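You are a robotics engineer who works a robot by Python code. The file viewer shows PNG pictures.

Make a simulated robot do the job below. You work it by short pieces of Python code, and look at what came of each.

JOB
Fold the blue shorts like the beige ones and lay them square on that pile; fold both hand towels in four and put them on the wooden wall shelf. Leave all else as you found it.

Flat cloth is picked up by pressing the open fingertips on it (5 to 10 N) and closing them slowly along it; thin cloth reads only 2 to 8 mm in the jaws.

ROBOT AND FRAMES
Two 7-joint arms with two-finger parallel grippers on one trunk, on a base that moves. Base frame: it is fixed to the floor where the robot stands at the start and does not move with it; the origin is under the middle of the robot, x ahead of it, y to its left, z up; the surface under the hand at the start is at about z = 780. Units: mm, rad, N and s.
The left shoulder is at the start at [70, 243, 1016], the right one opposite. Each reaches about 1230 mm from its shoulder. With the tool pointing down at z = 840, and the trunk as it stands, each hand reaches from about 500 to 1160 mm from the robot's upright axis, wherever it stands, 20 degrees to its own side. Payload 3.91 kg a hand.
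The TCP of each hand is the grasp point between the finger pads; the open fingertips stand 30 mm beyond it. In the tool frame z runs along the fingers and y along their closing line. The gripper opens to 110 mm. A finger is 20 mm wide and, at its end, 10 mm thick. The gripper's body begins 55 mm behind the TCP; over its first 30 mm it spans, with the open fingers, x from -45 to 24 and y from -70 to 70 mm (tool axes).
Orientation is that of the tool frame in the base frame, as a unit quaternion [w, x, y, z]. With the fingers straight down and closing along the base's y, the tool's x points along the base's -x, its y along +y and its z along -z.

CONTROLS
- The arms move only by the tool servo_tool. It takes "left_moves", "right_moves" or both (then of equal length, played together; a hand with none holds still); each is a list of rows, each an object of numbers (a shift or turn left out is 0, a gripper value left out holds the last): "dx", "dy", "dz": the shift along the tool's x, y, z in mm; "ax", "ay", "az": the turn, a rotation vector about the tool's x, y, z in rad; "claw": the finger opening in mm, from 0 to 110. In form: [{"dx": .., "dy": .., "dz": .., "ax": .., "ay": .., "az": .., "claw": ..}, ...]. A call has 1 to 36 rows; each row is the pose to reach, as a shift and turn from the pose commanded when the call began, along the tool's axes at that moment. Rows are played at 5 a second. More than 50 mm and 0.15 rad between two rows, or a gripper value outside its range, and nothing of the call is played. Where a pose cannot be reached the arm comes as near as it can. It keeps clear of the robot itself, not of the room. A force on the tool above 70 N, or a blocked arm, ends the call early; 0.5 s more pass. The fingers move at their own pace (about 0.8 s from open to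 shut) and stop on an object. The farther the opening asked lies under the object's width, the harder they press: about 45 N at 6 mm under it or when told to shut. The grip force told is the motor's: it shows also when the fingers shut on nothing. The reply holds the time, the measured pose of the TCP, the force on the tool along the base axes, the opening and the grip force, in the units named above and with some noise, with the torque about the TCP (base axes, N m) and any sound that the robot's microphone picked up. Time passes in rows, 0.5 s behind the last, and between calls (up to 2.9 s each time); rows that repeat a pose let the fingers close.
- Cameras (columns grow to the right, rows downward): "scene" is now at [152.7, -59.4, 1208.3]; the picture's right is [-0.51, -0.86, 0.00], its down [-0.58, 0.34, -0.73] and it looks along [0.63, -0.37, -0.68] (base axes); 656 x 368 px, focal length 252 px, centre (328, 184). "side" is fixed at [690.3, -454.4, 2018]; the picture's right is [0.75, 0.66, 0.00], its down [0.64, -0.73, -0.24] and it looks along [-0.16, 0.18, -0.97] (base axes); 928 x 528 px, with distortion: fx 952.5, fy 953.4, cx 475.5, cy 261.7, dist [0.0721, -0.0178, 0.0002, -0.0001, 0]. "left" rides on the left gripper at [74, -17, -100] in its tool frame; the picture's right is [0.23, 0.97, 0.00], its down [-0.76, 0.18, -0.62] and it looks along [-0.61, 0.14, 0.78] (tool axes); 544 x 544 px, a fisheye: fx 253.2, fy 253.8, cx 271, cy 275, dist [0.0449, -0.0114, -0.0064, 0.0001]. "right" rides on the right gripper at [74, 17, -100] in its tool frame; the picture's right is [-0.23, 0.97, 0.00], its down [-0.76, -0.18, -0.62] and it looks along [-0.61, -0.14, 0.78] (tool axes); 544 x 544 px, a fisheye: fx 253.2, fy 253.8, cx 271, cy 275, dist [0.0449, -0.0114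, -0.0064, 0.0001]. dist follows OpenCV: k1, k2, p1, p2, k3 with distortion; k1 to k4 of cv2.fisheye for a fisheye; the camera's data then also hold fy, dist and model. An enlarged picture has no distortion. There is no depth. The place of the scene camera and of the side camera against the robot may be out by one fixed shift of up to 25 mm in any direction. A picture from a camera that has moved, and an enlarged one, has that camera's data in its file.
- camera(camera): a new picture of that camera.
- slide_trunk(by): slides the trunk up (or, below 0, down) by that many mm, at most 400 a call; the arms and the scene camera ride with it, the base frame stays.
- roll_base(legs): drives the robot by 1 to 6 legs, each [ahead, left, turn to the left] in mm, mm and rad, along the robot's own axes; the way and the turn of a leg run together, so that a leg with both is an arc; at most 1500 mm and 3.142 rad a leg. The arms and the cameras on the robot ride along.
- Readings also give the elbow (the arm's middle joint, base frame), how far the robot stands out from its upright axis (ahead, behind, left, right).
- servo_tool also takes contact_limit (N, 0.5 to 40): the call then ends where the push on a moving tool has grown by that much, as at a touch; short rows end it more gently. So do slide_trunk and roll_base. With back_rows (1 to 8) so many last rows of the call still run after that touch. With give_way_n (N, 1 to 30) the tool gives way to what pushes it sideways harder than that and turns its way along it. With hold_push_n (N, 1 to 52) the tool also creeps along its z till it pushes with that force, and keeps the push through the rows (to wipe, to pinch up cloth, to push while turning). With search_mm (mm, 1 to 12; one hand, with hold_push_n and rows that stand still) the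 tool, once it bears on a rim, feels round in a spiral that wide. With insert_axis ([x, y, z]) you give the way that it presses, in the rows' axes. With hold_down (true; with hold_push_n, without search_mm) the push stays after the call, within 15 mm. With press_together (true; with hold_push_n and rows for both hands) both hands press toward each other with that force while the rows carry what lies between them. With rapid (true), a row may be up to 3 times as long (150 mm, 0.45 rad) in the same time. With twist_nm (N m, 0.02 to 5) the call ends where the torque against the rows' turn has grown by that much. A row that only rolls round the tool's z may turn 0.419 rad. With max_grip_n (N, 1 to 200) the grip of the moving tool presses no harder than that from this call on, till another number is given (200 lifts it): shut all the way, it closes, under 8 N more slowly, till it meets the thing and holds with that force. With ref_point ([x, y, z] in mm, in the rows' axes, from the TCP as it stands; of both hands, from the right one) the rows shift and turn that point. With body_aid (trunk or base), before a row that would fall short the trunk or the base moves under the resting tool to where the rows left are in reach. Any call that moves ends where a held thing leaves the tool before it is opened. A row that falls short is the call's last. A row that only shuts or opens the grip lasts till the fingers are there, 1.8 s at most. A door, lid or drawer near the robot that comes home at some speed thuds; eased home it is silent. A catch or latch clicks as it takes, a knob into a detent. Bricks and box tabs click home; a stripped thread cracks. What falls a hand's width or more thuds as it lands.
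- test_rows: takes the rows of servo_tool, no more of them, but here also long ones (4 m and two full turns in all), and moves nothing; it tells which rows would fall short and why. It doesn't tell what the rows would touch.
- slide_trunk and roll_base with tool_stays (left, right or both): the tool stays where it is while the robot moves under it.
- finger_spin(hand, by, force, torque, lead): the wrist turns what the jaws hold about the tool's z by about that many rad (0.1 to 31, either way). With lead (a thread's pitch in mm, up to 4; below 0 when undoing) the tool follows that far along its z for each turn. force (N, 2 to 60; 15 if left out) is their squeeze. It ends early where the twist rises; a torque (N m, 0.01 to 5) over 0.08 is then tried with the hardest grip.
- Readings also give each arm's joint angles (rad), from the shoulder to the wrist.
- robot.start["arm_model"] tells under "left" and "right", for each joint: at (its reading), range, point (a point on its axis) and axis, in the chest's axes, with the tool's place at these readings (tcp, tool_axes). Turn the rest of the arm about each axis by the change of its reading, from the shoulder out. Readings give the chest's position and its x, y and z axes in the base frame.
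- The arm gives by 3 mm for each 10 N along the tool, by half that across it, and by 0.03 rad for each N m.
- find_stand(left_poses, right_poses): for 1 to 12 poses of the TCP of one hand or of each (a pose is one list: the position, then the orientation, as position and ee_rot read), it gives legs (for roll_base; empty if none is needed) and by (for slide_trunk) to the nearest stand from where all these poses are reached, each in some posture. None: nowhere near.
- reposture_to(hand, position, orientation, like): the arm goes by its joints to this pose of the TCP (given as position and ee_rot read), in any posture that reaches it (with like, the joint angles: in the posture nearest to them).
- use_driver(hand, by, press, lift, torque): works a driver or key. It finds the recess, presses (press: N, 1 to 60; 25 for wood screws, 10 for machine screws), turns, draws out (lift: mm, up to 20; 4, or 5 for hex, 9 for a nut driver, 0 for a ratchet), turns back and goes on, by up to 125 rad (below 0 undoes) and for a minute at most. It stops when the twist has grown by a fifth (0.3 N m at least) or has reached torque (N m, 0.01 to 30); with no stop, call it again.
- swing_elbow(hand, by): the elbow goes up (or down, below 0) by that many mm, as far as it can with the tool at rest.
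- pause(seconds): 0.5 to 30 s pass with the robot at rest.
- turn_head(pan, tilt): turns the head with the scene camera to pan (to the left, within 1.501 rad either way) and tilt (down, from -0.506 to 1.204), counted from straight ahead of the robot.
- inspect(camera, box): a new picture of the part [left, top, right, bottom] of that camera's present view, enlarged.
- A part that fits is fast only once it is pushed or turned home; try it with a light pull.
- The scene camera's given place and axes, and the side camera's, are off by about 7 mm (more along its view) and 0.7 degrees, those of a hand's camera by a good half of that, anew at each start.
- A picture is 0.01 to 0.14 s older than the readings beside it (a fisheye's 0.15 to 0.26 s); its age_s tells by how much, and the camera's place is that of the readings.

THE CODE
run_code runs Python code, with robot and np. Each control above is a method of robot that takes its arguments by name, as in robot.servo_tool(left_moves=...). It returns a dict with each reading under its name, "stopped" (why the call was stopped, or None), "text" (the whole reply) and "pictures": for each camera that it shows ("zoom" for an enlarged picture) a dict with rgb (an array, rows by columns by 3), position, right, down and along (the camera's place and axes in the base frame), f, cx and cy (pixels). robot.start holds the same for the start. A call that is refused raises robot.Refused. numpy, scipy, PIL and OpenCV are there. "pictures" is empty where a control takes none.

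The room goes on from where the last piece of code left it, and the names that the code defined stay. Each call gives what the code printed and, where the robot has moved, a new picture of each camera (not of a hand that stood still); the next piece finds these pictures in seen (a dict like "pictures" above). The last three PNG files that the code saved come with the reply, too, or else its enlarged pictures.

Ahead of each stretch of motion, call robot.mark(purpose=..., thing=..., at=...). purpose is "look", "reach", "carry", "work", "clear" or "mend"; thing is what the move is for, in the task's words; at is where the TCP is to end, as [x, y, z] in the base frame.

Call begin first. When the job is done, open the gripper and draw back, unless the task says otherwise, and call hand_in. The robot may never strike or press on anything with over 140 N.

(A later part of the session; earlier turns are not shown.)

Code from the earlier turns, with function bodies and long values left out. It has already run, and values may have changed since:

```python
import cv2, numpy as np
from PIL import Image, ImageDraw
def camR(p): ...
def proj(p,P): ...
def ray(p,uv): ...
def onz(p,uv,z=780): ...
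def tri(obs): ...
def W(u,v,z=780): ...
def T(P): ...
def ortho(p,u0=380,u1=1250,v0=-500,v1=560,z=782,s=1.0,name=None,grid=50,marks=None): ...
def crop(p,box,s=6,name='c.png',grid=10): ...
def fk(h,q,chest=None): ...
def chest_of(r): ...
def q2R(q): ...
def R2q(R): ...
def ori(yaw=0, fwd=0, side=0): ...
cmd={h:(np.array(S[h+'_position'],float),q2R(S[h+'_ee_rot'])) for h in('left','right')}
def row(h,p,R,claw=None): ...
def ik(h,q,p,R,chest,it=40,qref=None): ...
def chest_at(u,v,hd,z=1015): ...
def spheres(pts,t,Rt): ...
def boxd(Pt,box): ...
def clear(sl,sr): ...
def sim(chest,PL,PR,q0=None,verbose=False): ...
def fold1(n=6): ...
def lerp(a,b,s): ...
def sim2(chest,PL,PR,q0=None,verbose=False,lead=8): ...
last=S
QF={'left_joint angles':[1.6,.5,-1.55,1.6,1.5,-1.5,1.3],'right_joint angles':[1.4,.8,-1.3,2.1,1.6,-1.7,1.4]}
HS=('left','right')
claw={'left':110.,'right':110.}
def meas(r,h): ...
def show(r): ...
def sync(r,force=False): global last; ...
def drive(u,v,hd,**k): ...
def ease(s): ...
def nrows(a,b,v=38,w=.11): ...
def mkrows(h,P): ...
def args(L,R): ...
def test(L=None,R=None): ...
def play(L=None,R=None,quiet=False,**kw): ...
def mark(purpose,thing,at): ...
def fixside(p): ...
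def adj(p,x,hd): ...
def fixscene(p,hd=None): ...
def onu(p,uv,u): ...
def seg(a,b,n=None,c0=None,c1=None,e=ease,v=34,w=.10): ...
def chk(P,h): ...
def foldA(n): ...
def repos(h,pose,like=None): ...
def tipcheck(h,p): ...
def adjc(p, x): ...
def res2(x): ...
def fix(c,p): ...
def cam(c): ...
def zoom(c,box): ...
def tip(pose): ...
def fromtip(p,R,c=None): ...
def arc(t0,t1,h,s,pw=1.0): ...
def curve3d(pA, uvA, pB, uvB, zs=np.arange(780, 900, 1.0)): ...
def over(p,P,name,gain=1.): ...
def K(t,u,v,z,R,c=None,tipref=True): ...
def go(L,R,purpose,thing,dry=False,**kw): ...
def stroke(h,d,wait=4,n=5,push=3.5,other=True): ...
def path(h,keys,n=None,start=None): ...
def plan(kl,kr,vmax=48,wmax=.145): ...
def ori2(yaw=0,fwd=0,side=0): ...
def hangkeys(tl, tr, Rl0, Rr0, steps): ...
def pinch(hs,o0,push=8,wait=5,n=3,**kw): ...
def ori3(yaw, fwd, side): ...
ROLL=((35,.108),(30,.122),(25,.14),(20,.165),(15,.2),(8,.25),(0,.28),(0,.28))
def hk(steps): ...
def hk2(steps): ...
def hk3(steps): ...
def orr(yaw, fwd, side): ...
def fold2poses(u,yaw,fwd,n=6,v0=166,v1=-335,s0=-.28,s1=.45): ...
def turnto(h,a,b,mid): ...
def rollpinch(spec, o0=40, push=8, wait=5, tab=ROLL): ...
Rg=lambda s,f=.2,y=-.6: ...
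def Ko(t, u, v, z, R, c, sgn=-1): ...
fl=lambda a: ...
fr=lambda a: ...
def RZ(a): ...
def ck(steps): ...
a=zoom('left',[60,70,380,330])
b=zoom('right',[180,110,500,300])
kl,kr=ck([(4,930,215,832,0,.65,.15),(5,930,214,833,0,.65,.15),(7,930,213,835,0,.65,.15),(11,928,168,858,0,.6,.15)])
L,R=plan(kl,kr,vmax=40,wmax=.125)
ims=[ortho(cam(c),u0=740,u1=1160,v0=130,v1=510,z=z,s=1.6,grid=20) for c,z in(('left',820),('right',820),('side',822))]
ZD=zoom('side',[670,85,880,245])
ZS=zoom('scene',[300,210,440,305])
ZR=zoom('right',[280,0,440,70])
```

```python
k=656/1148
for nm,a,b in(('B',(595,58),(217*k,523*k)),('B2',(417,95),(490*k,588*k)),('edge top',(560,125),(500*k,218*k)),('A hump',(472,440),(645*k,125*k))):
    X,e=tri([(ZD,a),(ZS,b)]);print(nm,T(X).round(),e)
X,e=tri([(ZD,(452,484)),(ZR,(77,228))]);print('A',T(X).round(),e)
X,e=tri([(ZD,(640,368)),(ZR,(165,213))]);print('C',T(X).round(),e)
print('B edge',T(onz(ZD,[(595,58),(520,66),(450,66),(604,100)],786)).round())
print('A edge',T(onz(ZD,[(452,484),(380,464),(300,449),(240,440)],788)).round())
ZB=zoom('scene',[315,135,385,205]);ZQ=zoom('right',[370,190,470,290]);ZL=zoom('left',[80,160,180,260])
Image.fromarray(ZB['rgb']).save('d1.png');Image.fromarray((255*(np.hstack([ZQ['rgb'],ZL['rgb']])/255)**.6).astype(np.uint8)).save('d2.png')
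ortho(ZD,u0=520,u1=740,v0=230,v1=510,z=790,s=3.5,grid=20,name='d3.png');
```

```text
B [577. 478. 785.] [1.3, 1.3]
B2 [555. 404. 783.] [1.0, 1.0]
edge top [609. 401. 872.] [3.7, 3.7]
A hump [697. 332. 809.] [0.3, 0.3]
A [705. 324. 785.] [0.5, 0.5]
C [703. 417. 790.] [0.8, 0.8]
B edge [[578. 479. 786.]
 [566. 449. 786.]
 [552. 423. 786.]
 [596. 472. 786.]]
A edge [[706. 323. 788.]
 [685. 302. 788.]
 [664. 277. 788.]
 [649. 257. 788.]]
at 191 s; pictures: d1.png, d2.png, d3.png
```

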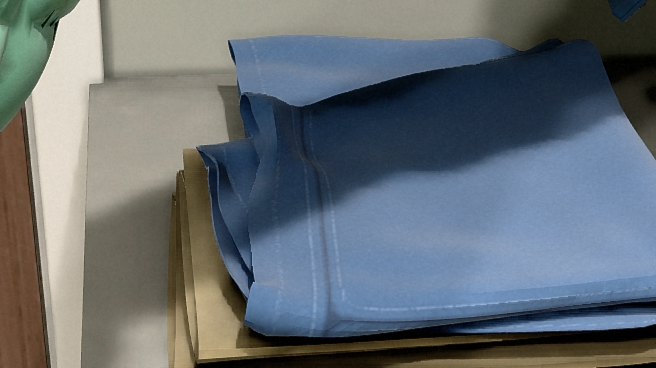

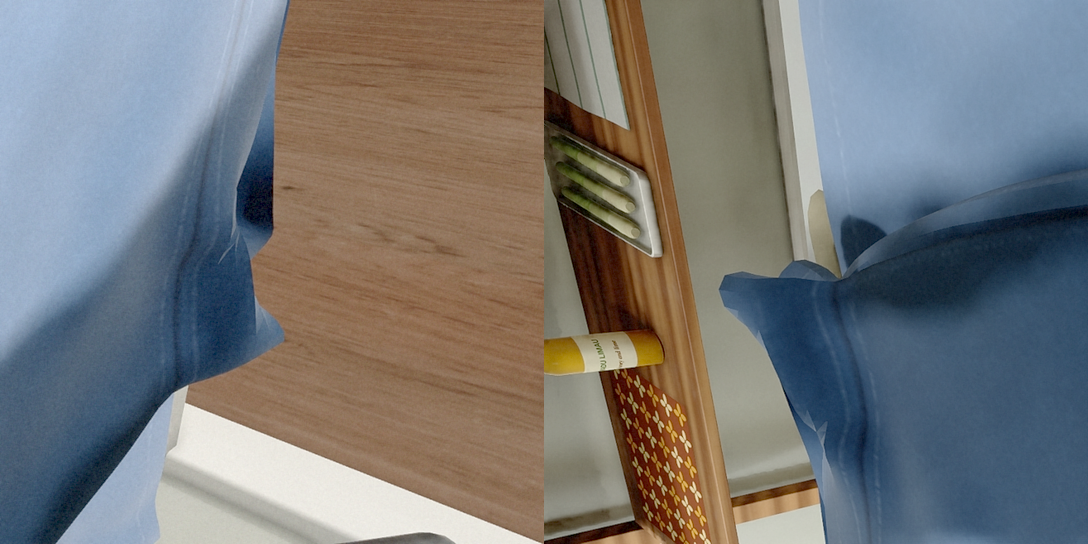

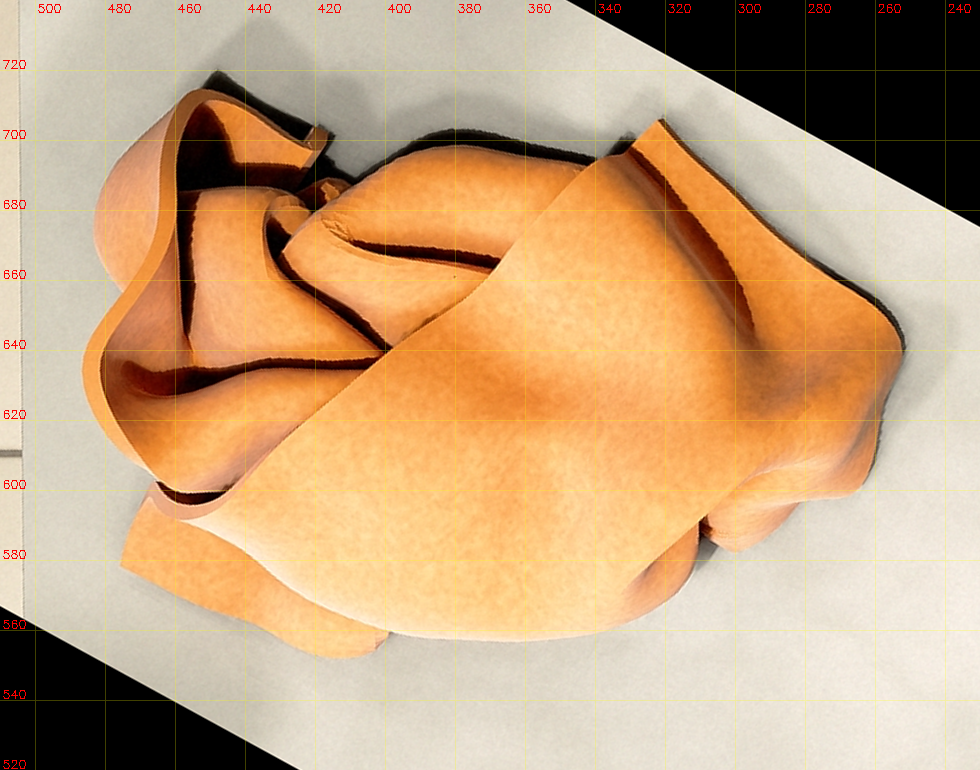

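```python
for nm,a,b,c in(('tip',(243,97),(283,338),(722-544,290)),('seam end',(300,107),(183,383),(843-544,280))):
    X,e=tri([(ZB,a),(ZQ,b),(ZL,c)]);print(nm,T(X).round(),e)
def go(L,R,purpose,thing,dry=False,minshelf=3,**kw):
    ok=True
    for h,P in(('left',L),('right',R)):
        if P is not None:
            c=chk(P,h);print(h,[float(x) for x in c],end=' ')
            if not kw.get('rapid') and(c[0]>49.5 or c[1]>.149):ok=False
    t=robot.test_rows(**args(L,R))['text'];print('TEST',t);ok=ok and t.startswith('every row')
    n=len(L or R);A=L or [cmd['left']]*n;B=R or [cmd['right']]*n
    w=sim(chest_of(last),A[1::2]+A[-1:],B[1::2]+B[-1:],last);print('err,limit,arms,shelf,table,wall',w.round(2))
    if w[3]<minshelf or w[4]<-5 or w[5]<-8:ok=False
    if dry or not ok:print('NOT PLAYED');return None
    mark(purpose,thing,(R or L)[-1][0]);return play(L,R,**kw)
PL=[K(0,577,465,785,ori3(.39,0,-.3))[1:3],K(0,560,400,1000,ori(.2))[1:3],K(0,490,330,1290,ori(0,.0,0))[1:3],K(0,490,100,1040,ori())[1:3],K(0,490,330,800,ori(0,0,-.4))[1:3],K(0,620,320,785,ori(-1.57))[1:3]]
PR=[K(0,690,324,790,ori3(1.57,0,.45))[1:3],K(0,720,290,1000,ori(2.3))[1:3],K(0,740,330,1290,ori(np.pi))[1:3],K(0,740,100,1040,ori(np.pi))[1:3],K(0,740,330,800,ori(np.pi,0,-.4))[1:3],K(0,620,120,785,ori(1.57))[1:3]]
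print(T(PR[0][1][:,2]))
for z in(1100,1200):
 for ub,vb,hd in((-50,50,.4),(-50,150,.3),(-80,250,.2),(-100,200,.3),(-20,100,.5)):
    print(z,ub,vb,hd,sim2(chest_at(ub,vb,hd,z),PL,PR,QF).round(2))
```

```text
tip [972. 416. 853.] [1.8, 2.4, 1.2]
seam end [983. 383. 837.] [0.5, 3.0, 3.1]
[-0.435  0.    -0.9  ]
1100 -50 50 0.4 [  0.38   0.04  69.62  34.69  47.27 266.83]
1100 -50 150 0.3 [  0.4    0.05  69.61  34.69  47.27 266.84]
1100 -80 250 0.2 [  0.37   0.05  69.6   34.68  47.27 266.89]
1100 -100 200 0.3 [  0.37   0.04  69.6   34.68  47.27 266.88]
1100 -20 100 0.5 [  0.39   0.04  69.63  34.68  47.27 266.82]
1200 -50 50 0.4 [  0.39   0.08  69.58  34.68  47.27 266.83]
1200 -50 150 0.3 [  0.42   0.07  69.58  34.68  47.27 266.84]
1200 -80 250 0.2 [  0.41   0.07  69.58  34.68  47.27 266.88]
1200 -100 200 0.3 [  0.4    0.06  69.58  34.68  47.27 266.87]
1200 -20 100 0.5 [  0.36   0.07  69.59  34.68  47.27 266.84]
at 191 s; pictures: none, as the robot has not moved
```

```python
print(last.keys())
print({h:(T(cmd[h][0]), claw[h]) for h in cmd})
```

```text
dict_keys(['stopped', 'text', 'clock', 'left_position', 'left_ee_rot', 'left_wrist_force', 'left_moment', 'left_opening', 'left_grip_force', 'left_joint angles', 'left_elbow', 'right_position', 'right_ee_rot', 'right_wrist_force', 'right_moment', 'right_opening', 'right_grip_force', 'right_joint angles', 'right_elbow', 'trunk travel left (down, up)', 'robot x, y, heading', 'stands out', 'chest position', 'chest axes', 'head pan, tilt', 'pictures', 'arm_model', "left joints allow a turn about the tool's z of", "right joints allow a turn about the tool's z of", 'left_mean force', 'right_mean force'])
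{'left': (array([1022.413,  151.231,  882.482]), 36.0), 'right': (array([829.259, 151.061, 882.76 ]), 36.0)}
at 191 s; pictures: none, as the robot has not moved
```

```python
ps=cam('side');pc=cam('scene')
Image.fromarray(ps['rgb']).save('e1.png')
Image.fromarray(pc['rgb']).resize((1312,736),Image.BICUBIC).save('e2.png')
ortho(ps,380,1200,-500,560,782,1.0,50,'e3.png') if False else ortho(ps,380,1200,-500,560,782,1.0,name='e3.png')
print(ROLL)
print(last['text'])
```

```text
((35, 0.108), (30, 0.122), (25, 0.14), (20, 0.165), (15, 0.2), (8, 0.25), (0, 0.28), (0, 0.28))
clock: 191.2
left_position: [1013.2, -203.6, 882.8]
left_ee_rot: [-0.279, 0.935, -0.185, 0.119]
left_wrist_force: [-0.1, -0.2, 0.3]
left_moment: [0.0, -0.01, 0.02]
left_opening: 36.7
left_grip_force: 0.0
left_joint angles: [1.787, -0.059, -1.967, 0.866, 1.607, -1.885, -2.066]
left_elbow: [872.0, 207.0, 1113.0]
right_position: [831.6, -139.0, 882.9]
right_ee_rot: [0.049, 0.163, 0.942, 0.291]
right_wrist_force: [0.6, -0.2, -0.7]
right_moment: [0.08, 0.04, 0.05]
right_opening: 33.9
right_grip_force: 0.1
right_joint angles: [1.73, 0.798, -1.714, 1.745, 2.176, -1.187, 0.518]
right_elbow: [300.0, -338.0, 1070.0]
left joints allow a turn about the tool's z of: [0.873, -5.061]
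right joints allow a turn about the tool's z of: [2.967, -3.665]
trunk travel left (down, up): [-456.0, 484.0]
robot x, y, heading: [287.6, 430.0, -0.649]
stands out: [1060.0, 270.0, 310.0, 700.0]
chest position: [296.0, 417.5, 1010.9]
chest axes: [[0.7981, -0.6025, -0.0116], [0.6025, 0.7981, 0.0034], [0.0072, -0.0097, 0.9999]]
head pan, tilt: [0.251, 0.618]
at 191 s; pictures: e1.png, e2.png, e3.png
```

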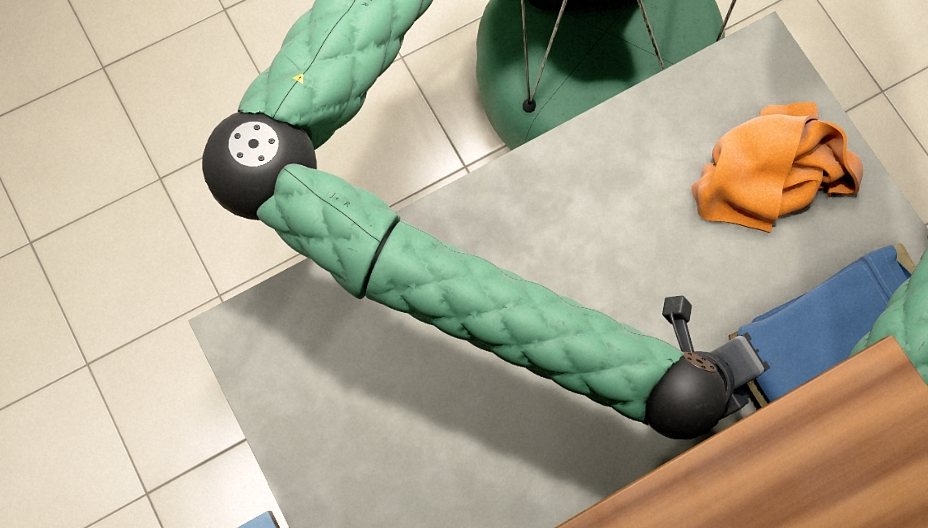

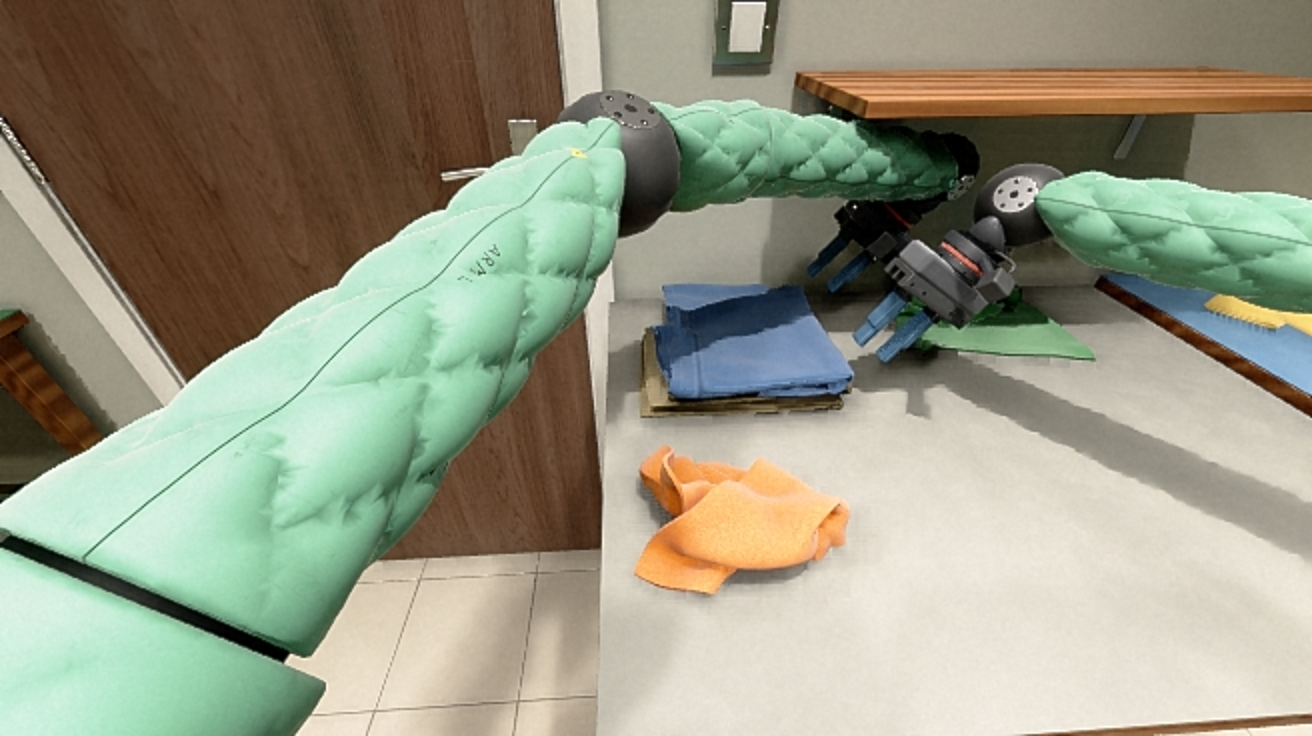

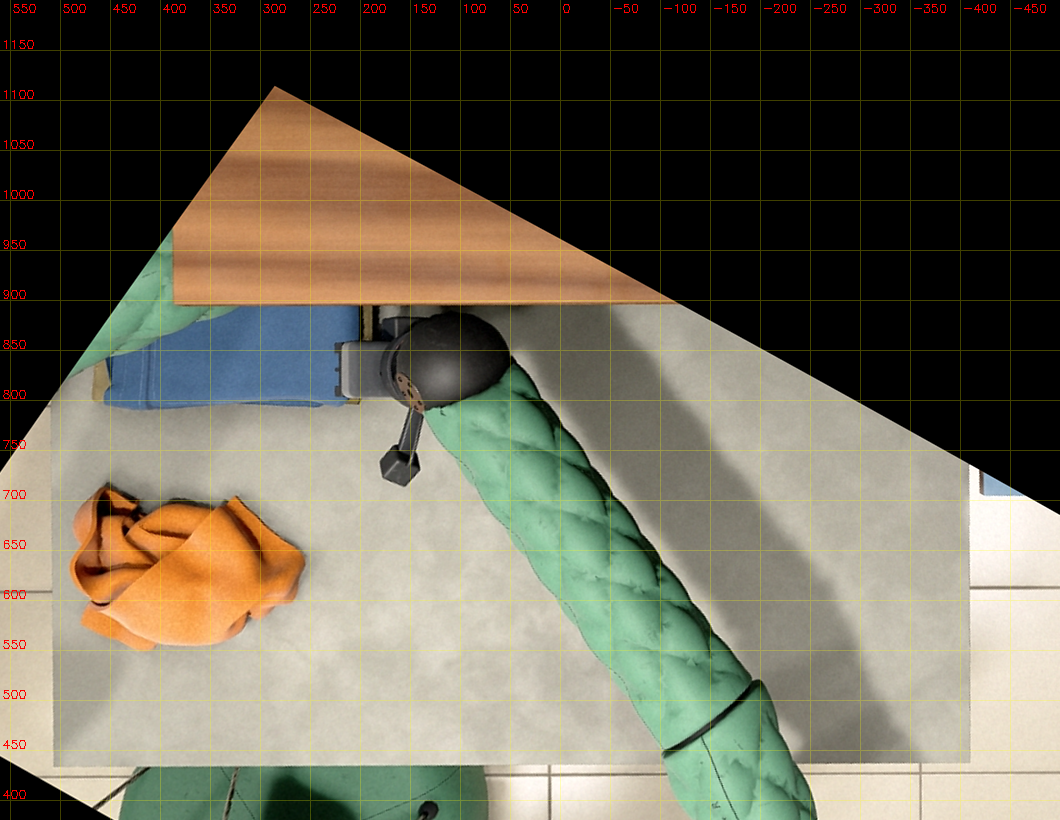

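```python
z1=zoom('scene',[300,125,450,225]);Image.fromarray(z1['rgb']).save('e4.png')
pl=cam('left');Image.fromarray(pl['rgb']).resize((1088,1088),Image.BICUBIC).save('e5.png')
z2=zoom('side',[670,80,890,260]);Image.fromarray(z2['rgb']).save('e6.png')
print(z1['rgb'].shape,z2['rgb'].shape)
print(proj(pl,np.array([W(972,416,853),W(983,383,837)])))
```

```text
(368, 656, 3) (525, 928, 3)
[[101.244 208.204]
 [122.981 204.308]]
at 191 s; pictures: e4.png, e5.png, e6.png
```

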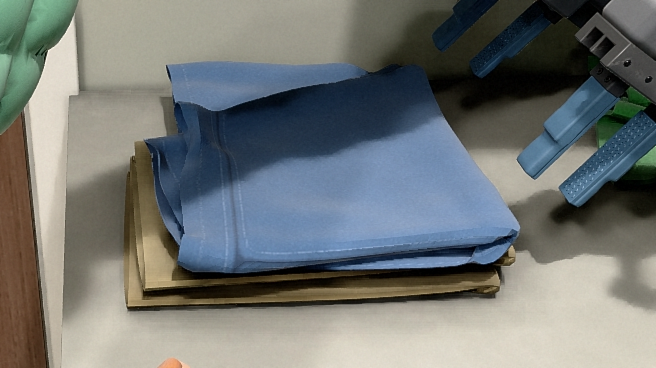

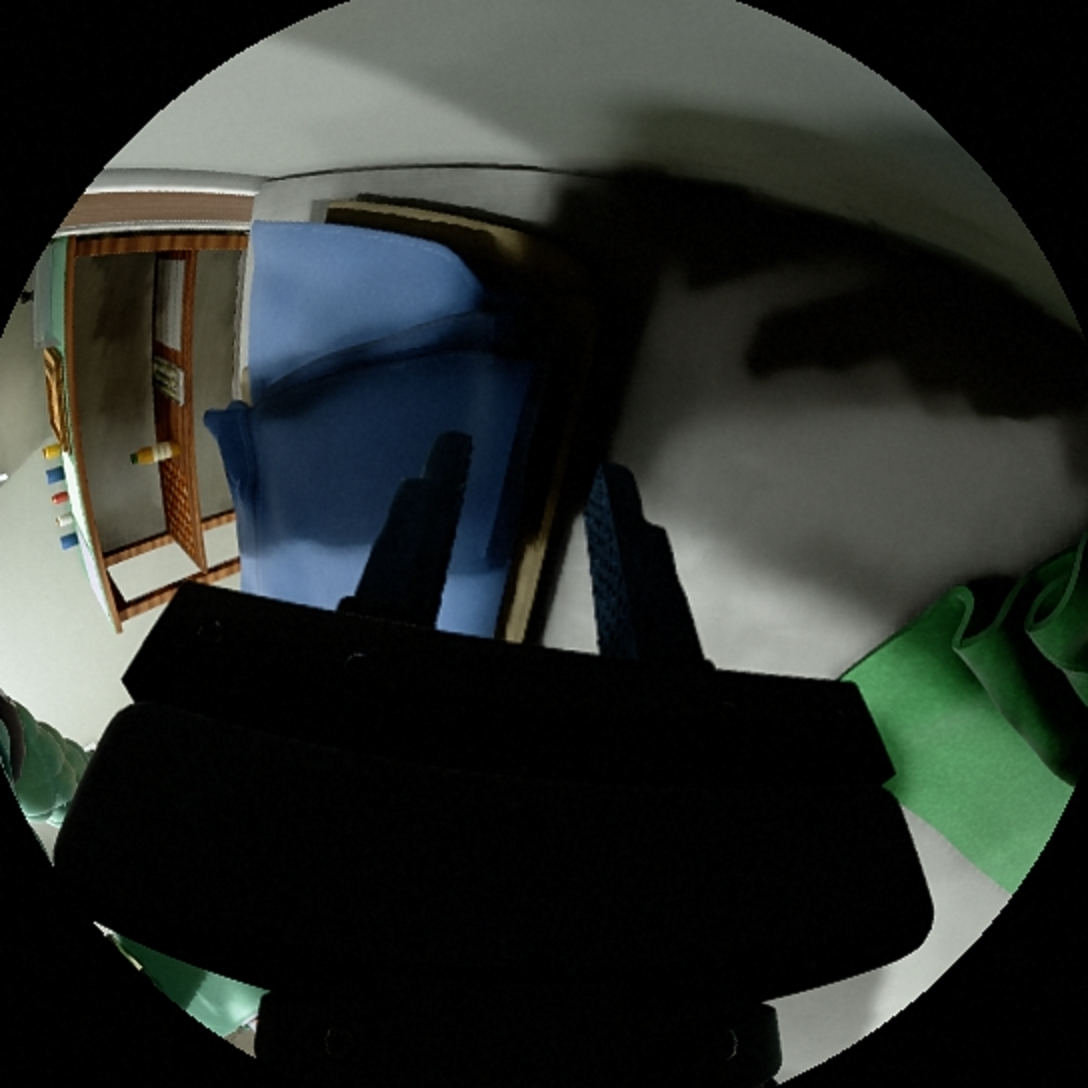

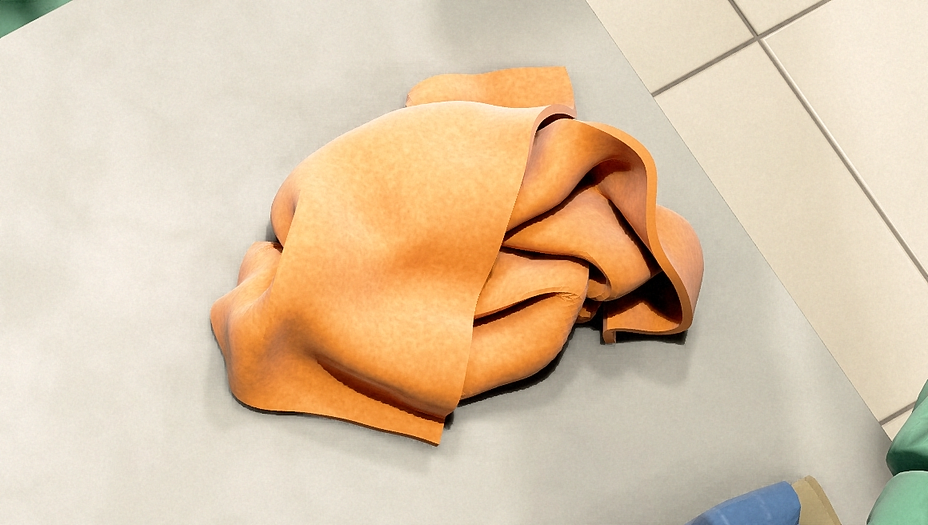

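```python
print(T(tip(cmd['left'])),T(tip(cmd['right'])))
kl=[K(4,990,320,857,ori(-np.pi,.15,.55),38),
    K(6,977,400,850,ori(-np.pi,.12,.5),40),
    K(9,973,478,850,ori(-np.pi+.1,.1,.5),40),
    K(16,890,490,900,ori(-2.2,.1,.25),40),
    K(23,830,460,925,ori(-1.2,.05,.05),40),
    K(31,810,430,930,ori3(-.21,0,-.1),40)]
kr=[K(6,790,150,885,ori(0.1,0,.5),38),K(18,770,150,925,ori3(.7,0,.35),40),K(31,775,165,930,ori3(.97,0,.3),40)]
L,R=plan(kl,kr)
go(L,R,'work','blue shorts',dry=True,minshelf=-12)
for i in range(0,len(L),3):
    print(i,T(tip(L[i])).round(),T(tip(R[i])).round())
w=sim(chest_of(last),L[::2],R[::2],last,verbose=True)
```

```text
[1026.819  168.     858.   ] [829.181 168.    858.   ]
left [44.2, 0.144, 36.0] right [10.1, 0.054, 36.0] TEST every row is in reach
err,limit,arms,shelf,table,wall [  0.08   0.18  58.22  -4.7  100.5   12.97]
NOT PLAYED
0 [1023.  180.  858.] [827. 167. 859.]
3 [995. 296. 857.] [807. 158. 871.]
6 [977. 401. 850.] [790. 150. 885.]
9 [974. 474. 850.] [784. 150. 896.]
12 [956. 487. 859.] [778. 149. 907.]
15 [918. 491. 883.] [773. 149. 916.]
18 [886. 490. 902.] [771. 150. 923.]
21 [859. 481. 913.] [770. 151. 926.]
24 [837. 467. 922.] [771. 154. 927.]
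27 [825. 455. 926.] [772. 158. 928.]
30 [816. 443. 928.] [774. 162. 929.]
33 [811. 432. 930.] [775. 164. 930.]
l [ 1.81 -0.06 -2.03  0.88  1.67 -1.85 -2.06] [ 753.  491. 1119.] 0 r [ 1.72  0.8  -1.71  1.73  2.18 -1.19  0.5 ] [ 401. -217. 1065.] 0 [ 45.  -0. 100.   5.]
l [ 1.89  0.1  -2.07  1.17  1.72 -1.78 -1.95] [ 774.  578. 1160.] 0 r [ 1.74  0.82 -1.72  1.76  2.17 -1.21  0.5 ] [ 391. -222. 1071.] 0 [ 72.   8. 101.  24.]
l [ 1.95  0.26 -2.09  1.4   1.72 -1.72 -1.89] [ 780.  666. 1186.] 0 r [ 1.76  0.84 -1.72  1.8   2.14 -1.23  0.49] [ 378. -228. 1079.] 0 [ 96.  29. 103.  40.]
l [ 1.97  0.4  -2.11  1.54  1.71 -1.68 -1.87] [ 779.  742. 1192.] 0 r [ 1.79  0.85 -1.72  1.82  2.12 -1.25  0.48] [ 372. -230. 1087.] 0 [143.  44. 101.  47.]
l [ 2.    0.49 -2.13  1.62  1.69 -1.67 -1.83] [ 772.  792. 1197.] 0 r [ 1.79  0.84 -1.72  1.81  2.13 -1.29  0.43] [ 375. -228. 1090.] 0 [184.  38. 101.  48.]
l [ 2.01  0.54 -2.14  1.66  1.69 -1.67 -1.76] [ 767.  816. 1198.] 0 r [ 1.8   0.83 -1.71  1.8   2.14 -1.35  0.36] [ 380. -224. 1095.] 0 [203.  31. 103.  50.]
l [ 2.03  0.57 -2.13  1.7   1.72 -1.65 -1.59] [ 760.  837. 1203.] 0 r [ 1.81  0.81 -1.7   1.79  2.14 -1.41  0.28] [ 387. -220. 1099.] 0 [209.  23. 116.  66.]
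l [ 2.07  0.62 -2.11  1.77  1.75 -1.62 -1.33] [ 750.  862. 1211.] 0 r [ 1.82  0.8  -1.7   1.78  2.14 -1.46  0.2 ] [ 394. -215. 1104.] 0 [213.  17. 139.  96.]
l [ 2.1   0.66 -2.09  1.85  1.78 -1.58 -1.05] [ 737.  887. 1220.] 0 r [ 1.82  0.78 -1.7   1.77  2.13 -1.52  0.12] [ 402. -209. 1109.] 0 [218.  12. 159. 134.]
l [ 2.13  0.7  -2.09  1.91  1.79 -1.54 -0.79] [ 727.  905. 1226.] 0 r [ 1.83  0.76 -1.7   1.77  2.12 -1.56  0.05] [ 408. -204. 1113.] 0 [222.   8. 171. 170.]
l [ 2.15  0.71 -2.08  1.93  1.84 -1.51 -0.53] [ 722.  913. 1231.] 0 r [ 1.83  0.75 -1.69  1.76  2.12 -1.59  0.  ] [ 413. -201. 1115.] 0 [223.   5. 180. 182.]
l [ 2.17  0.72 -2.07  1.96  1.88 -1.47 -0.26] [ 716.  918. 1236.] 0 r [ 1.84  0.74 -1.69  1.76  2.11 -1.6  -0.04] [ 417. -198. 1116.] 0 [218.   4. 189. 192.]
l [ 2.19  0.72 -2.08  1.99  1.9  -1.42  0.01] [ 711.  923. 1242.] 0 r [ 1.84  0.73 -1.69  1.76  2.1  -1.62 -0.08] [ 421. -195. 1118.] 0 [209.   2. 194. 203.]
l [ 2.2   0.73 -2.08  2.01  1.92 -1.37  0.25] [ 707.  926. 1247.] 0 r [ 1.84  0.72 -1.69  1.75  2.09 -1.63 -0.12] [ 425. -192. 1119.] 0 [192.   0. 196. 212.]
l [ 2.22  0.72 -2.09  2.    1.96 -1.34  0.51] [ 705.  924. 1252.] 0 r [ 1.84  0.71 -1.68  1.75  2.09 -1.64 -0.15] [ 429. -189. 1120.] 0 [176.  -1. 197. 220.]
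l [ 2.23  0.72 -2.11  2.    2.   -1.3   0.78] [ 703.  924. 1257.] 0 r [ 1.84  0.71 -1.68  1.75  2.08 -1.65 -0.18] [ 433. -186. 1120.] 0 [163.  -3. 197. 230.]
l [ 2.24  0.72 -2.12  2.01  2.03 -1.25  1.01] [ 700.  924. 1262.] 0 r [ 1.84  0.7  -1.68  1.75  2.07 -1.66 -0.2 ] [ 435. -184. 1121.] 0 [155.  -4. 198. 239.]
l [ 2.26  0.72 -2.14  2.01  2.04 -1.21  1.15] [ 698.  924. 1266.] 0 r [ 1.84  0.7  -1.68  1.75  2.07 -1.66 -0.21] [ 437. -183. 1121.] 0 [152.  -5. 198. 238.]
at 191 s; pictures: scene, side
```

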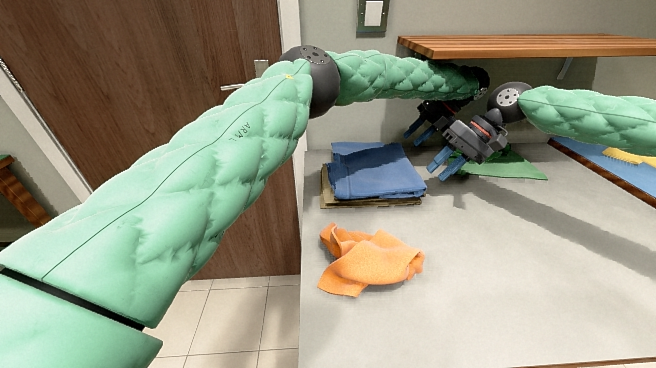

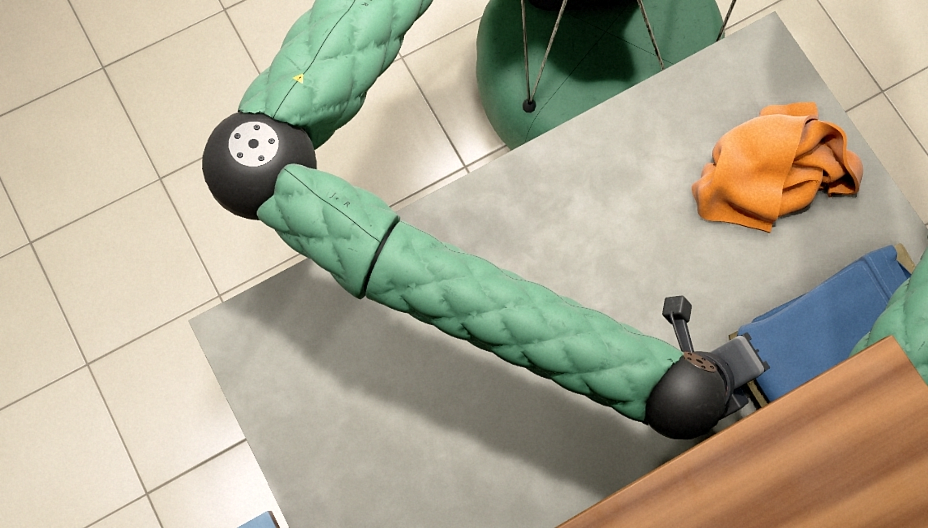

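```python
kl=[K(4,990,320,857,ori(-np.pi,.15,.55),38),
    K(6,977,400,850,ori(-np.pi,.12,.5),40),
    K(9,973,482,851,ori(-np.pi+.1,.1,.5),40)]
kr=[K(9,770,155,890,ori(0.2,0,.48),40)]
L,R=plan(kl,kr)
mark('work','blue shorts',L[-1][0])
import functools
def go(L,R,purpose,thing,dry=False,minshelf=3,at=None,**kw):
    ok=True
    for h,P in(('left',L),('right',R)):
        if P is not None:
            c=chk(P,h);print(h,[float(x) for x in c],end=' ')
            if not kw.get('rapid') and(c[0]>49.5 or c[1]>.149):ok=False
    t=robot.test_rows(**args(L,R))['text'];print('TEST',t);ok=ok and t.startswith('every row')
    n=len(L or R);A=L or [cmd['left']]*n;B=R or [cmd['right']]*n
    w=sim(chest_of(last),A[1::2]+A[-1:],B[1::2]+B[-1:],last);print('err,limit,arms,shelf,table,wall',w.round(2))
    if w[3]<minshelf or w[4]<-5 or w[5]<-8:ok=False
    if dry or not ok:print('NOT PLAYED');return None
    mark(purpose,thing,(L if at=='left' else (R or L))[-1][0]);return play(L,R,**kw)
r=go(L,R,'work','blue shorts',minshelf=-12,at='left')
if r is not None and not r['stopped']:
    kl=[K(5,905,500,895,ori(-2.4,.1,.3),40),K(14,815,445,930,ori(-1.15,.03,.0),40)]
    kr=[K(14,740,165,925,ori3(.8,0,.3),40)]
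    L,R=plan(kl,kr)
    r=go(L,R,'reach','orange hand towel',at='left')
z1=zoom('scene',[300,125,450,225]);Image.fromarray(z1['rgb']).save('e7.png')
```

```text
left [45.6, 0.039, 10.0] right [10.2, 0.034, 10.0] TEST every row is in reach
err,limit,arms,shelf,table,wall [  0.08   0.18  58.11  -1.25 100.58  13.87]
left uvz [969.7 468.2 877.1] z-axis [ 0.1   0.48 -0.87] y-axis [ 0.1  -0.88 -0.47] F [0.4, -0.7, 0.4] open 39.8 grip 0.0 q [ 1.93  0.59 -2.    1.68  1.6  -1.78 -1.77] elbow [ 770.  839. 1162.]
right uvz [769.9 141.8 916.6] z-axis [ 0.    0.46 -0.89] y-axis [-0.2   0.87  0.45] F [0.6, -0.2, -0.4] open 40.2 grip 0.1 q [ 1.8   0.88 -1.71  1.89  2.09 -1.26  0.44] elbow [ 355. -236. 1092.]
base [125. 502.] -0.302 chest z 1011.0 stopped: None t 194.4
{"left joints allow a turn about the tool's z of": [1.222, -4.712], "right joints allow a turn about the tool's z of": [2.967, -3.491]}
left [16.7, 0.141, 19.0] right [3.7, 0.051, 19.0] TEST every row is in reach
err,limit,arms,shelf,table,wall [  0.02   0.26 173.33  37.3  112.97  59.44]
left uvz [814.3 446.8 959.7] z-axis [ 0.03 -0.   -1.  ] y-axis [0.91 0.41 0.03] F [0.1, -0.1, 0.3] open 39.8 grip 0.0 q [ 2.06  0.78 -1.87  2.04  1.86 -1.47  0.34] elbow [ 721.  944. 1192.]
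right uvz [746.8 159.6 953.8] z-axis [-0.22  0.21 -0.95] y-axis [-0.68  0.67  0.3 ] F [0.6, -0.6, -0.7] open 40.2 grip 0.1 q [ 1.86  0.77 -1.7   1.87  2.09 -1.59 -0.01] elbow [ 399. -204. 1126.]
base [125. 502.] -0.302 chest z 1010.7 stopped: None t 198.6
{"left joints allow a turn about the tool's z of": [3.316, -2.967], "right joints allow a turn about the tool's z of": [3.491, -3.142]}
at 199 s; pictures: scene, right, left, side, e7.png
```

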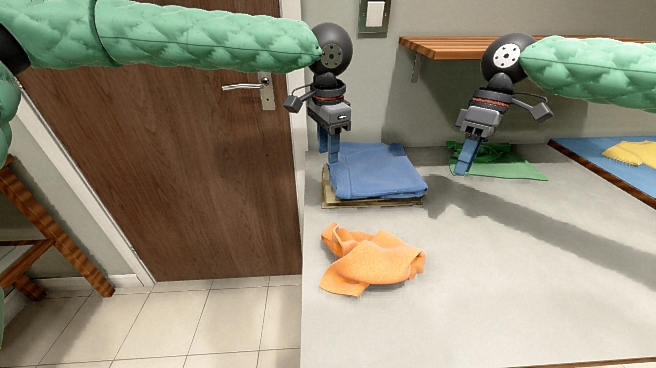

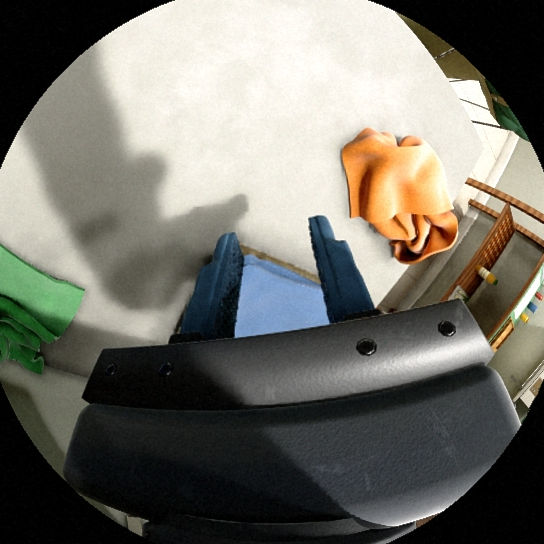

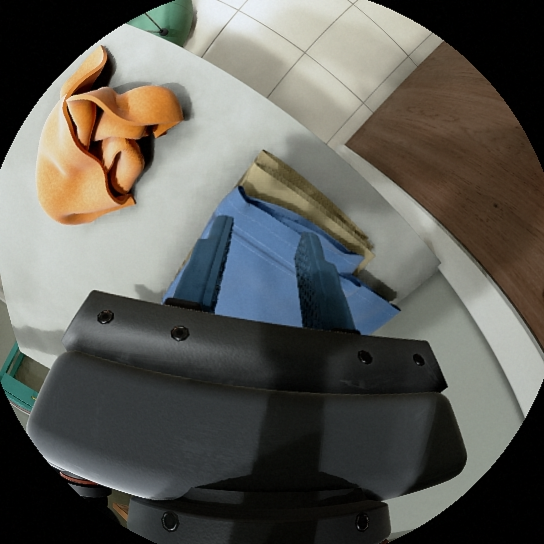

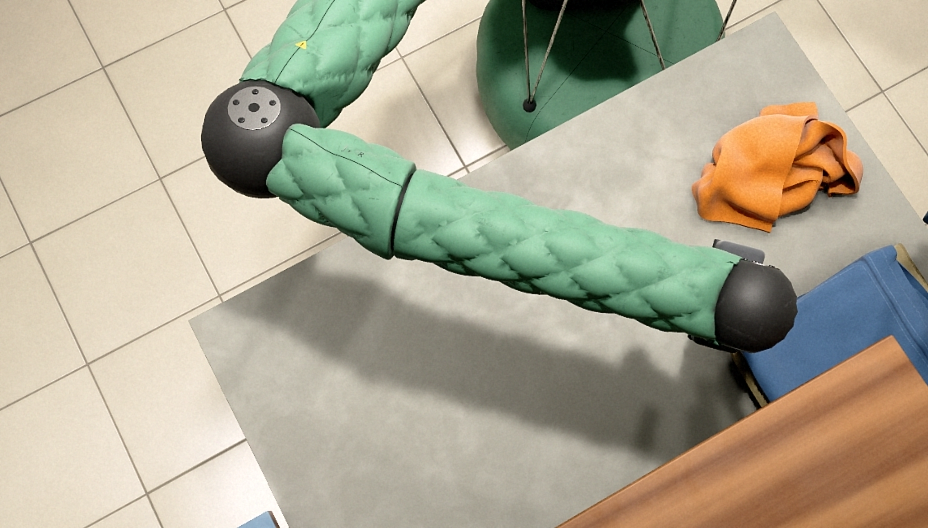

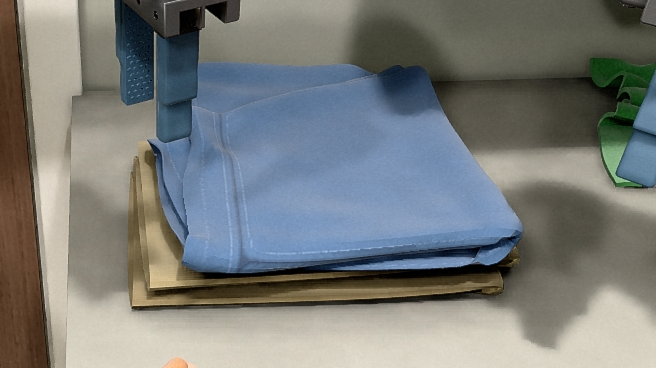

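```python
zl=zoom('left',[20,35,210,235]);zr=zoom('right',[320,110,480,275]);zg=zoom('scene',[435,125,560,195]);zo=zoom('scene',[300,210,450,305])
Image.fromarray(zl['rgb']).resize((1000,int(1000*zl['rgb'].shape[0]/zl['rgb'].shape[1])),Image.BICUBIC).save('f1.png')
Image.fromarray(zr['rgb']).resize((1000,int(1000*zr['rgb'].shape[0]/zr['rgb'].shape[1])),Image.BICUBIC).save('f2.png')
Image.fromarray(np.vstack([zg['rgb'],zo['rgb']]) if zg['rgb'].shape[1]==zo['rgb'].shape[1] else zo['rgb']).save('f3.png')
print(zl['rgb'].shape,zr['rgb'].shape,zg['rgb'].shape,zo['rgb'].shape)
for z in(zl,zr):print(proj(z,np.array([W(705,324,785),W(577,478,785)]))*1000/z['rgb'].shape[1])
```

```text
(544, 544, 3) (544, 544, 3) (368, 656, 3) (368, 656, 3)
[[775.379 920.808]
 [482.412 270.054]]
[[122.313 748.103]
 [581.555 631.448]]
at 199 s; pictures: f1.png, f2.png, f3.png
```

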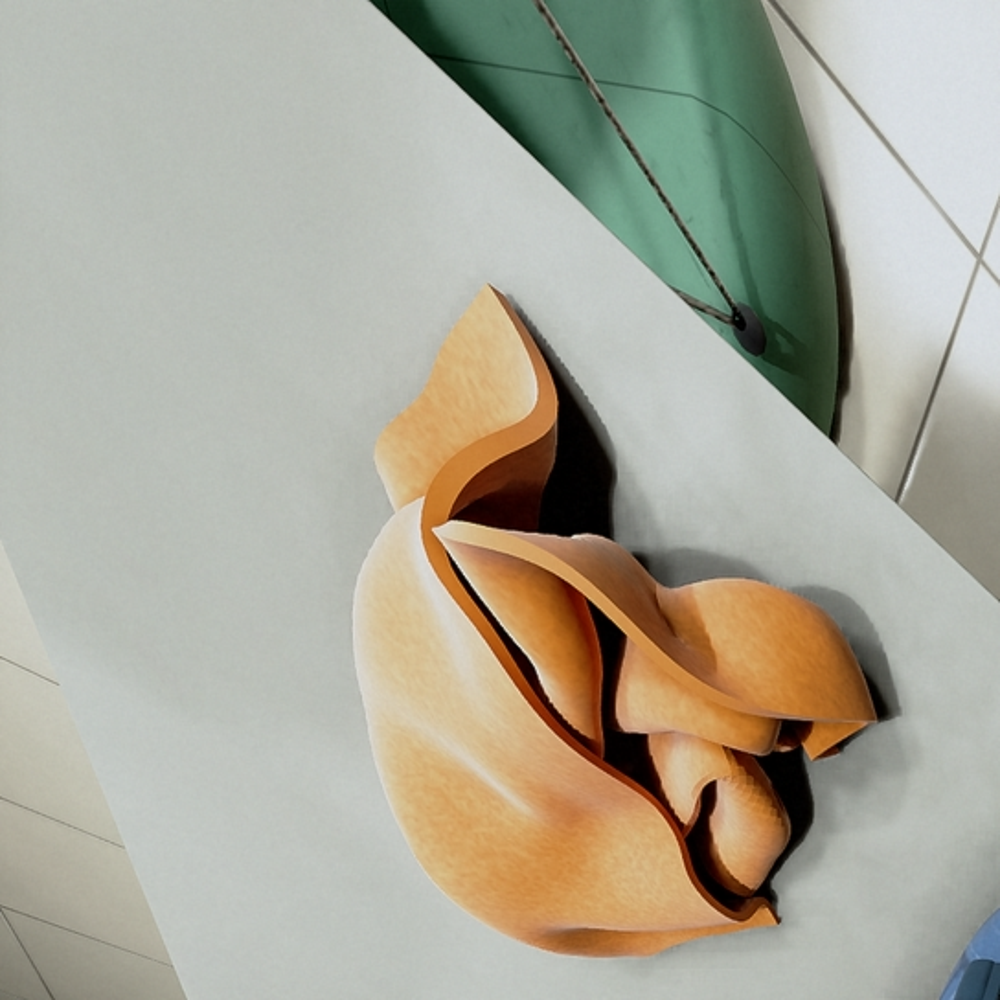

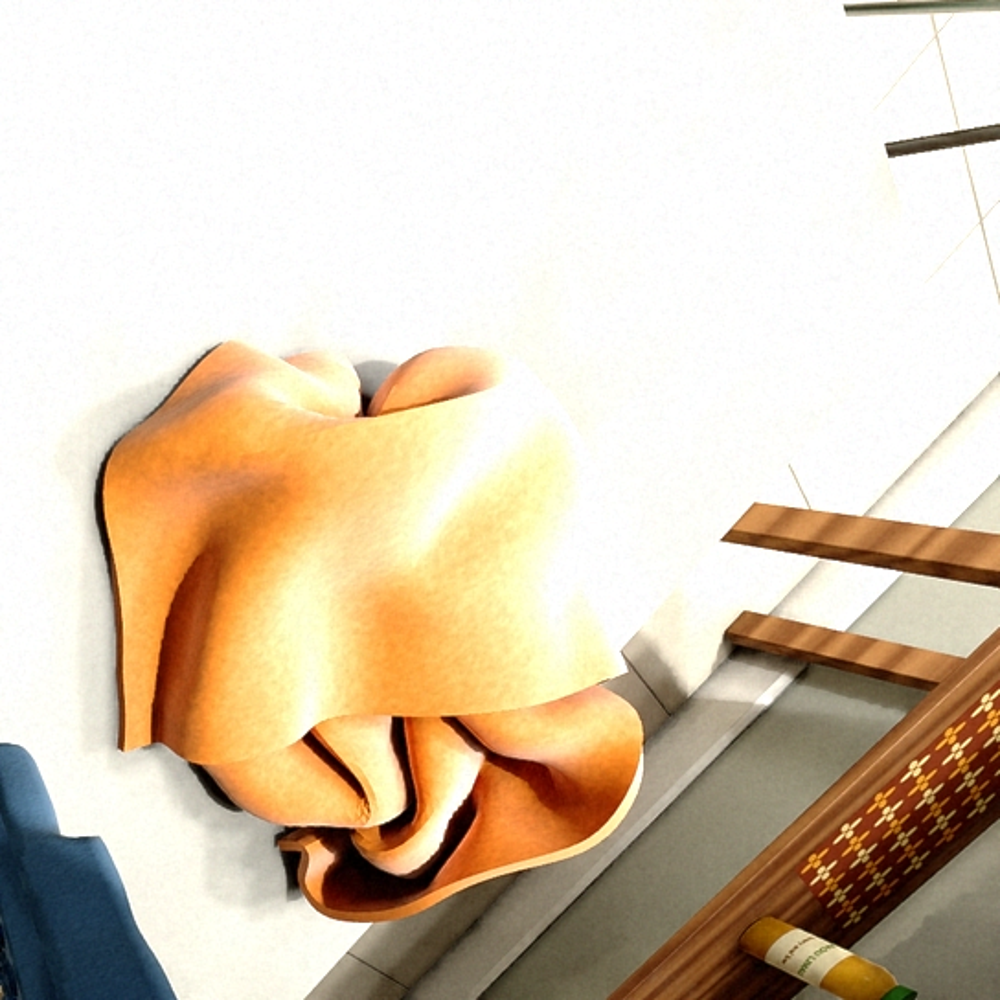

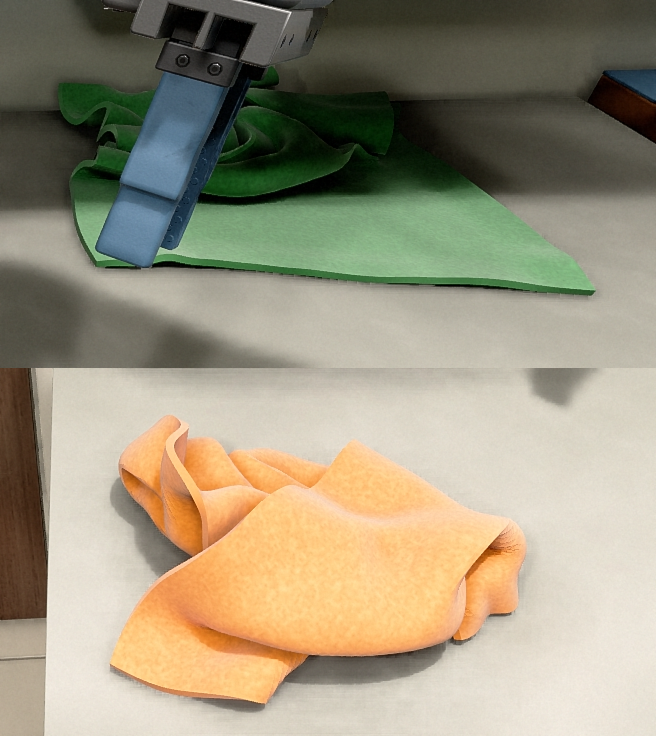

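```python
zs=zoom('side',[670,80,890,260])
k=544/1000
print('B',tri([(zl,(490*k,284*k)),(zo,(111,297)),(zs,(567,67))]))
print('A',tri([(zl,(779*k,921*k)),(zr,(121*k,749*k)),(zs,(440,444))]))
# trace the short edge: top rim in the left zoom against the rim in the side zoom
from scipy.interpolate import interp1d
def dense(P,n=400):
    P=np.array(P,float);s=np.r_[0,np.cumsum(np.linalg.norm(np.diff(P,axis=0),axis=1))];return interp1d(s,P,axis=0)(np.linspace(0,s[-1],n))
eL=[(488,284),(512,320),(532,365),(538,400),(525,420),(480,440),(445,465),(424,505),(425,550),(460,620),(500,680),(560,740),(620,787),(665,825),(685,870),(710,905),(740,922),(760,912),(777,921)]
eS=dense([(567,67),(572,85),(574,103),(568,105),(552,104),(538,115),(530,150),(515,205),(497,255),(480,295),(470,340),(463,385),(455,408),(445,418),(439,443)])
for e in eL:
    o,d=zl['position'],ray(zl,np.array(e)*k);d=np.ravel(d)
    ts=np.linspace(150,600,900);P=np.array(o)+ts[:,None]*d/np.linalg.norm(d);uv=proj(zs,P)
    D=np.linalg.norm(uv[:,None]-eS[None],axis=2).min(1);D[T(P)[:,2]<775]=1e3;i=D.argmin();print(e,T(P[i]).round(),D[i].round(1))
```

```text
B (array([705.589, 253.575, 784.584]), [1.2, 1.2, 1.9])
A (array([774.176,  66.526, 784.182]), [0.6, 0.4, 0.5])
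(488, 284) [581. 477. 789.] 0.3
(512, 320) [588. 474. 791.] 0.3
(532, 365) [596. 468. 794.] 0.2
(538, 400) [591. 459. 785.] 0.3
(525, 420) [593. 453. 792.] 0.3
(480, 440) [596. 445. 813.] 0.3
(445, 465) [599. 437. 828.] 0.3
(424, 505) [602. 427. 839.] 0.4
(425, 550) [607. 419. 846.] 0.4
(460, 620) [616. 408. 849.] 0.4
(500, 680) [626. 397. 849.] 0.4
(560, 740) [638. 385. 842.] 0.2
(620, 787) [650. 373. 828.] 0.4
(665, 825) [662. 362. 817.] 0.3
(685, 870) [674. 349. 821.] 0.5
(710, 905) [686. 338. 821.] 0.2
(740, 922) [697. 330. 810.] 0.2
(760, 912) [699. 329. 792.] 0.3
(777, 921) [706. 325. 785.] 1.4
at 199 s; pictures: 307_zoom.png
```

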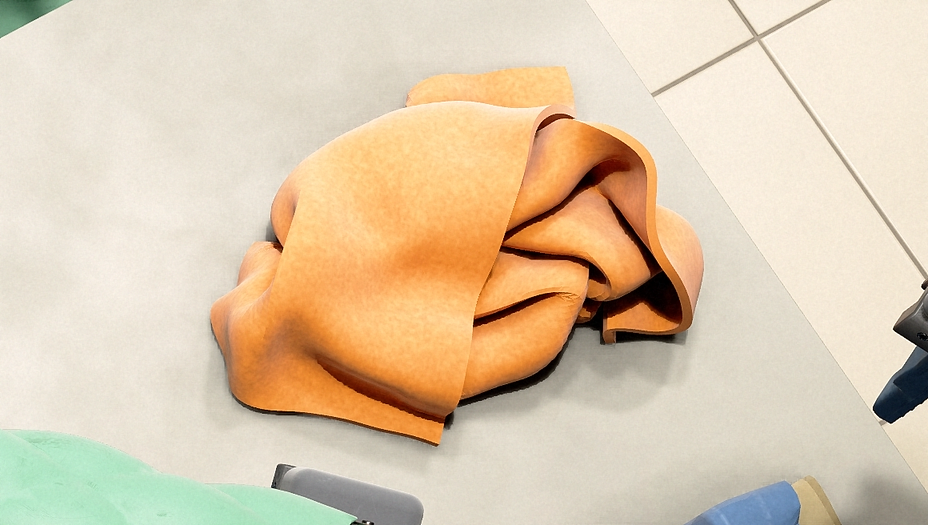

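```python
ch=chest_at(-50,150,.3,1011)
PL=[Ko(1,576,483,z,ori3(.39,0,-.1),32,+1)[1:] for z in(880,830,782)]
PR=[Ko(1,709,321,z,ori3(1.57,0,.28),26,-1)[1:] for z in(880,830,783)]
print(sim2(ch,PL,PR,last,verbose=True))
# clearance on the way
b0=(125,502,-.302);b1=(-50,150,.3)
for s in np.linspace(0,1,6):
    b=np.array(b0)+(np.array(b1)-b0)*s;c=chest_at(*b,1011);o={}
    for h in HS:
        t,Rt,pts,_=fk(h,np.array(last[h+'_joint angles']),c);o[h]=spheres(pts,t,Rt);print(h,T(t).round(),end=' ')
    print(np.round(clear(o['left'],o['right'])))
```

```text
l [ 2.01  0.71 -1.95  1.96  1.89 -1.29  1.24] [ 225.  836. 1184.] 0 r [ 1.77  0.55 -1.71  1.61  2.02 -1.59 -0.22] [ 610. -158. 1109.] 0 [ 65.  92. 153. 311.]
l [ 1.96  0.71 -1.98  1.97  1.82 -1.23  1.25] [ 234.  837. 1163.] 0 r [ 1.73  0.55 -1.74  1.62  1.98 -1.54 -0.23] [ 614. -157. 1086.] 0 [ 65. 105. 103. 311.]
l [ 1.91  0.7  -2.02  1.97  1.76 -1.18  1.27] [ 244.  837. 1142.] 0 r [ 1.68  0.55 -1.76  1.63  1.94 -1.49 -0.24] [ 617. -155. 1064.] 0 [ 65. 128.  56. 311.]
[  0.      0.415  65.393  92.154  55.915 311.07 ]
left [804. 455. 972.] right [736. 168. 967.] [175.  50. 207. 236.]
left [770. 466. 972.] right [737. 173. 967.] [175.  45. 207. 272.]
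left [726. 477. 972.] right [728. 182. 967.] [175.  50. 207. 293.]
left [672. 487. 972.] right [710. 194. 967.] [175.  65. 207. 308.]
left [609. 493. 972.] right [681. 207. 967.] [175.  91. 207. 334.]
left [536. 496. 972.] right [643. 220. 967.] [175. 128. 207. 371.]
at 199 s; pictures: none, as the robot has not moved
```

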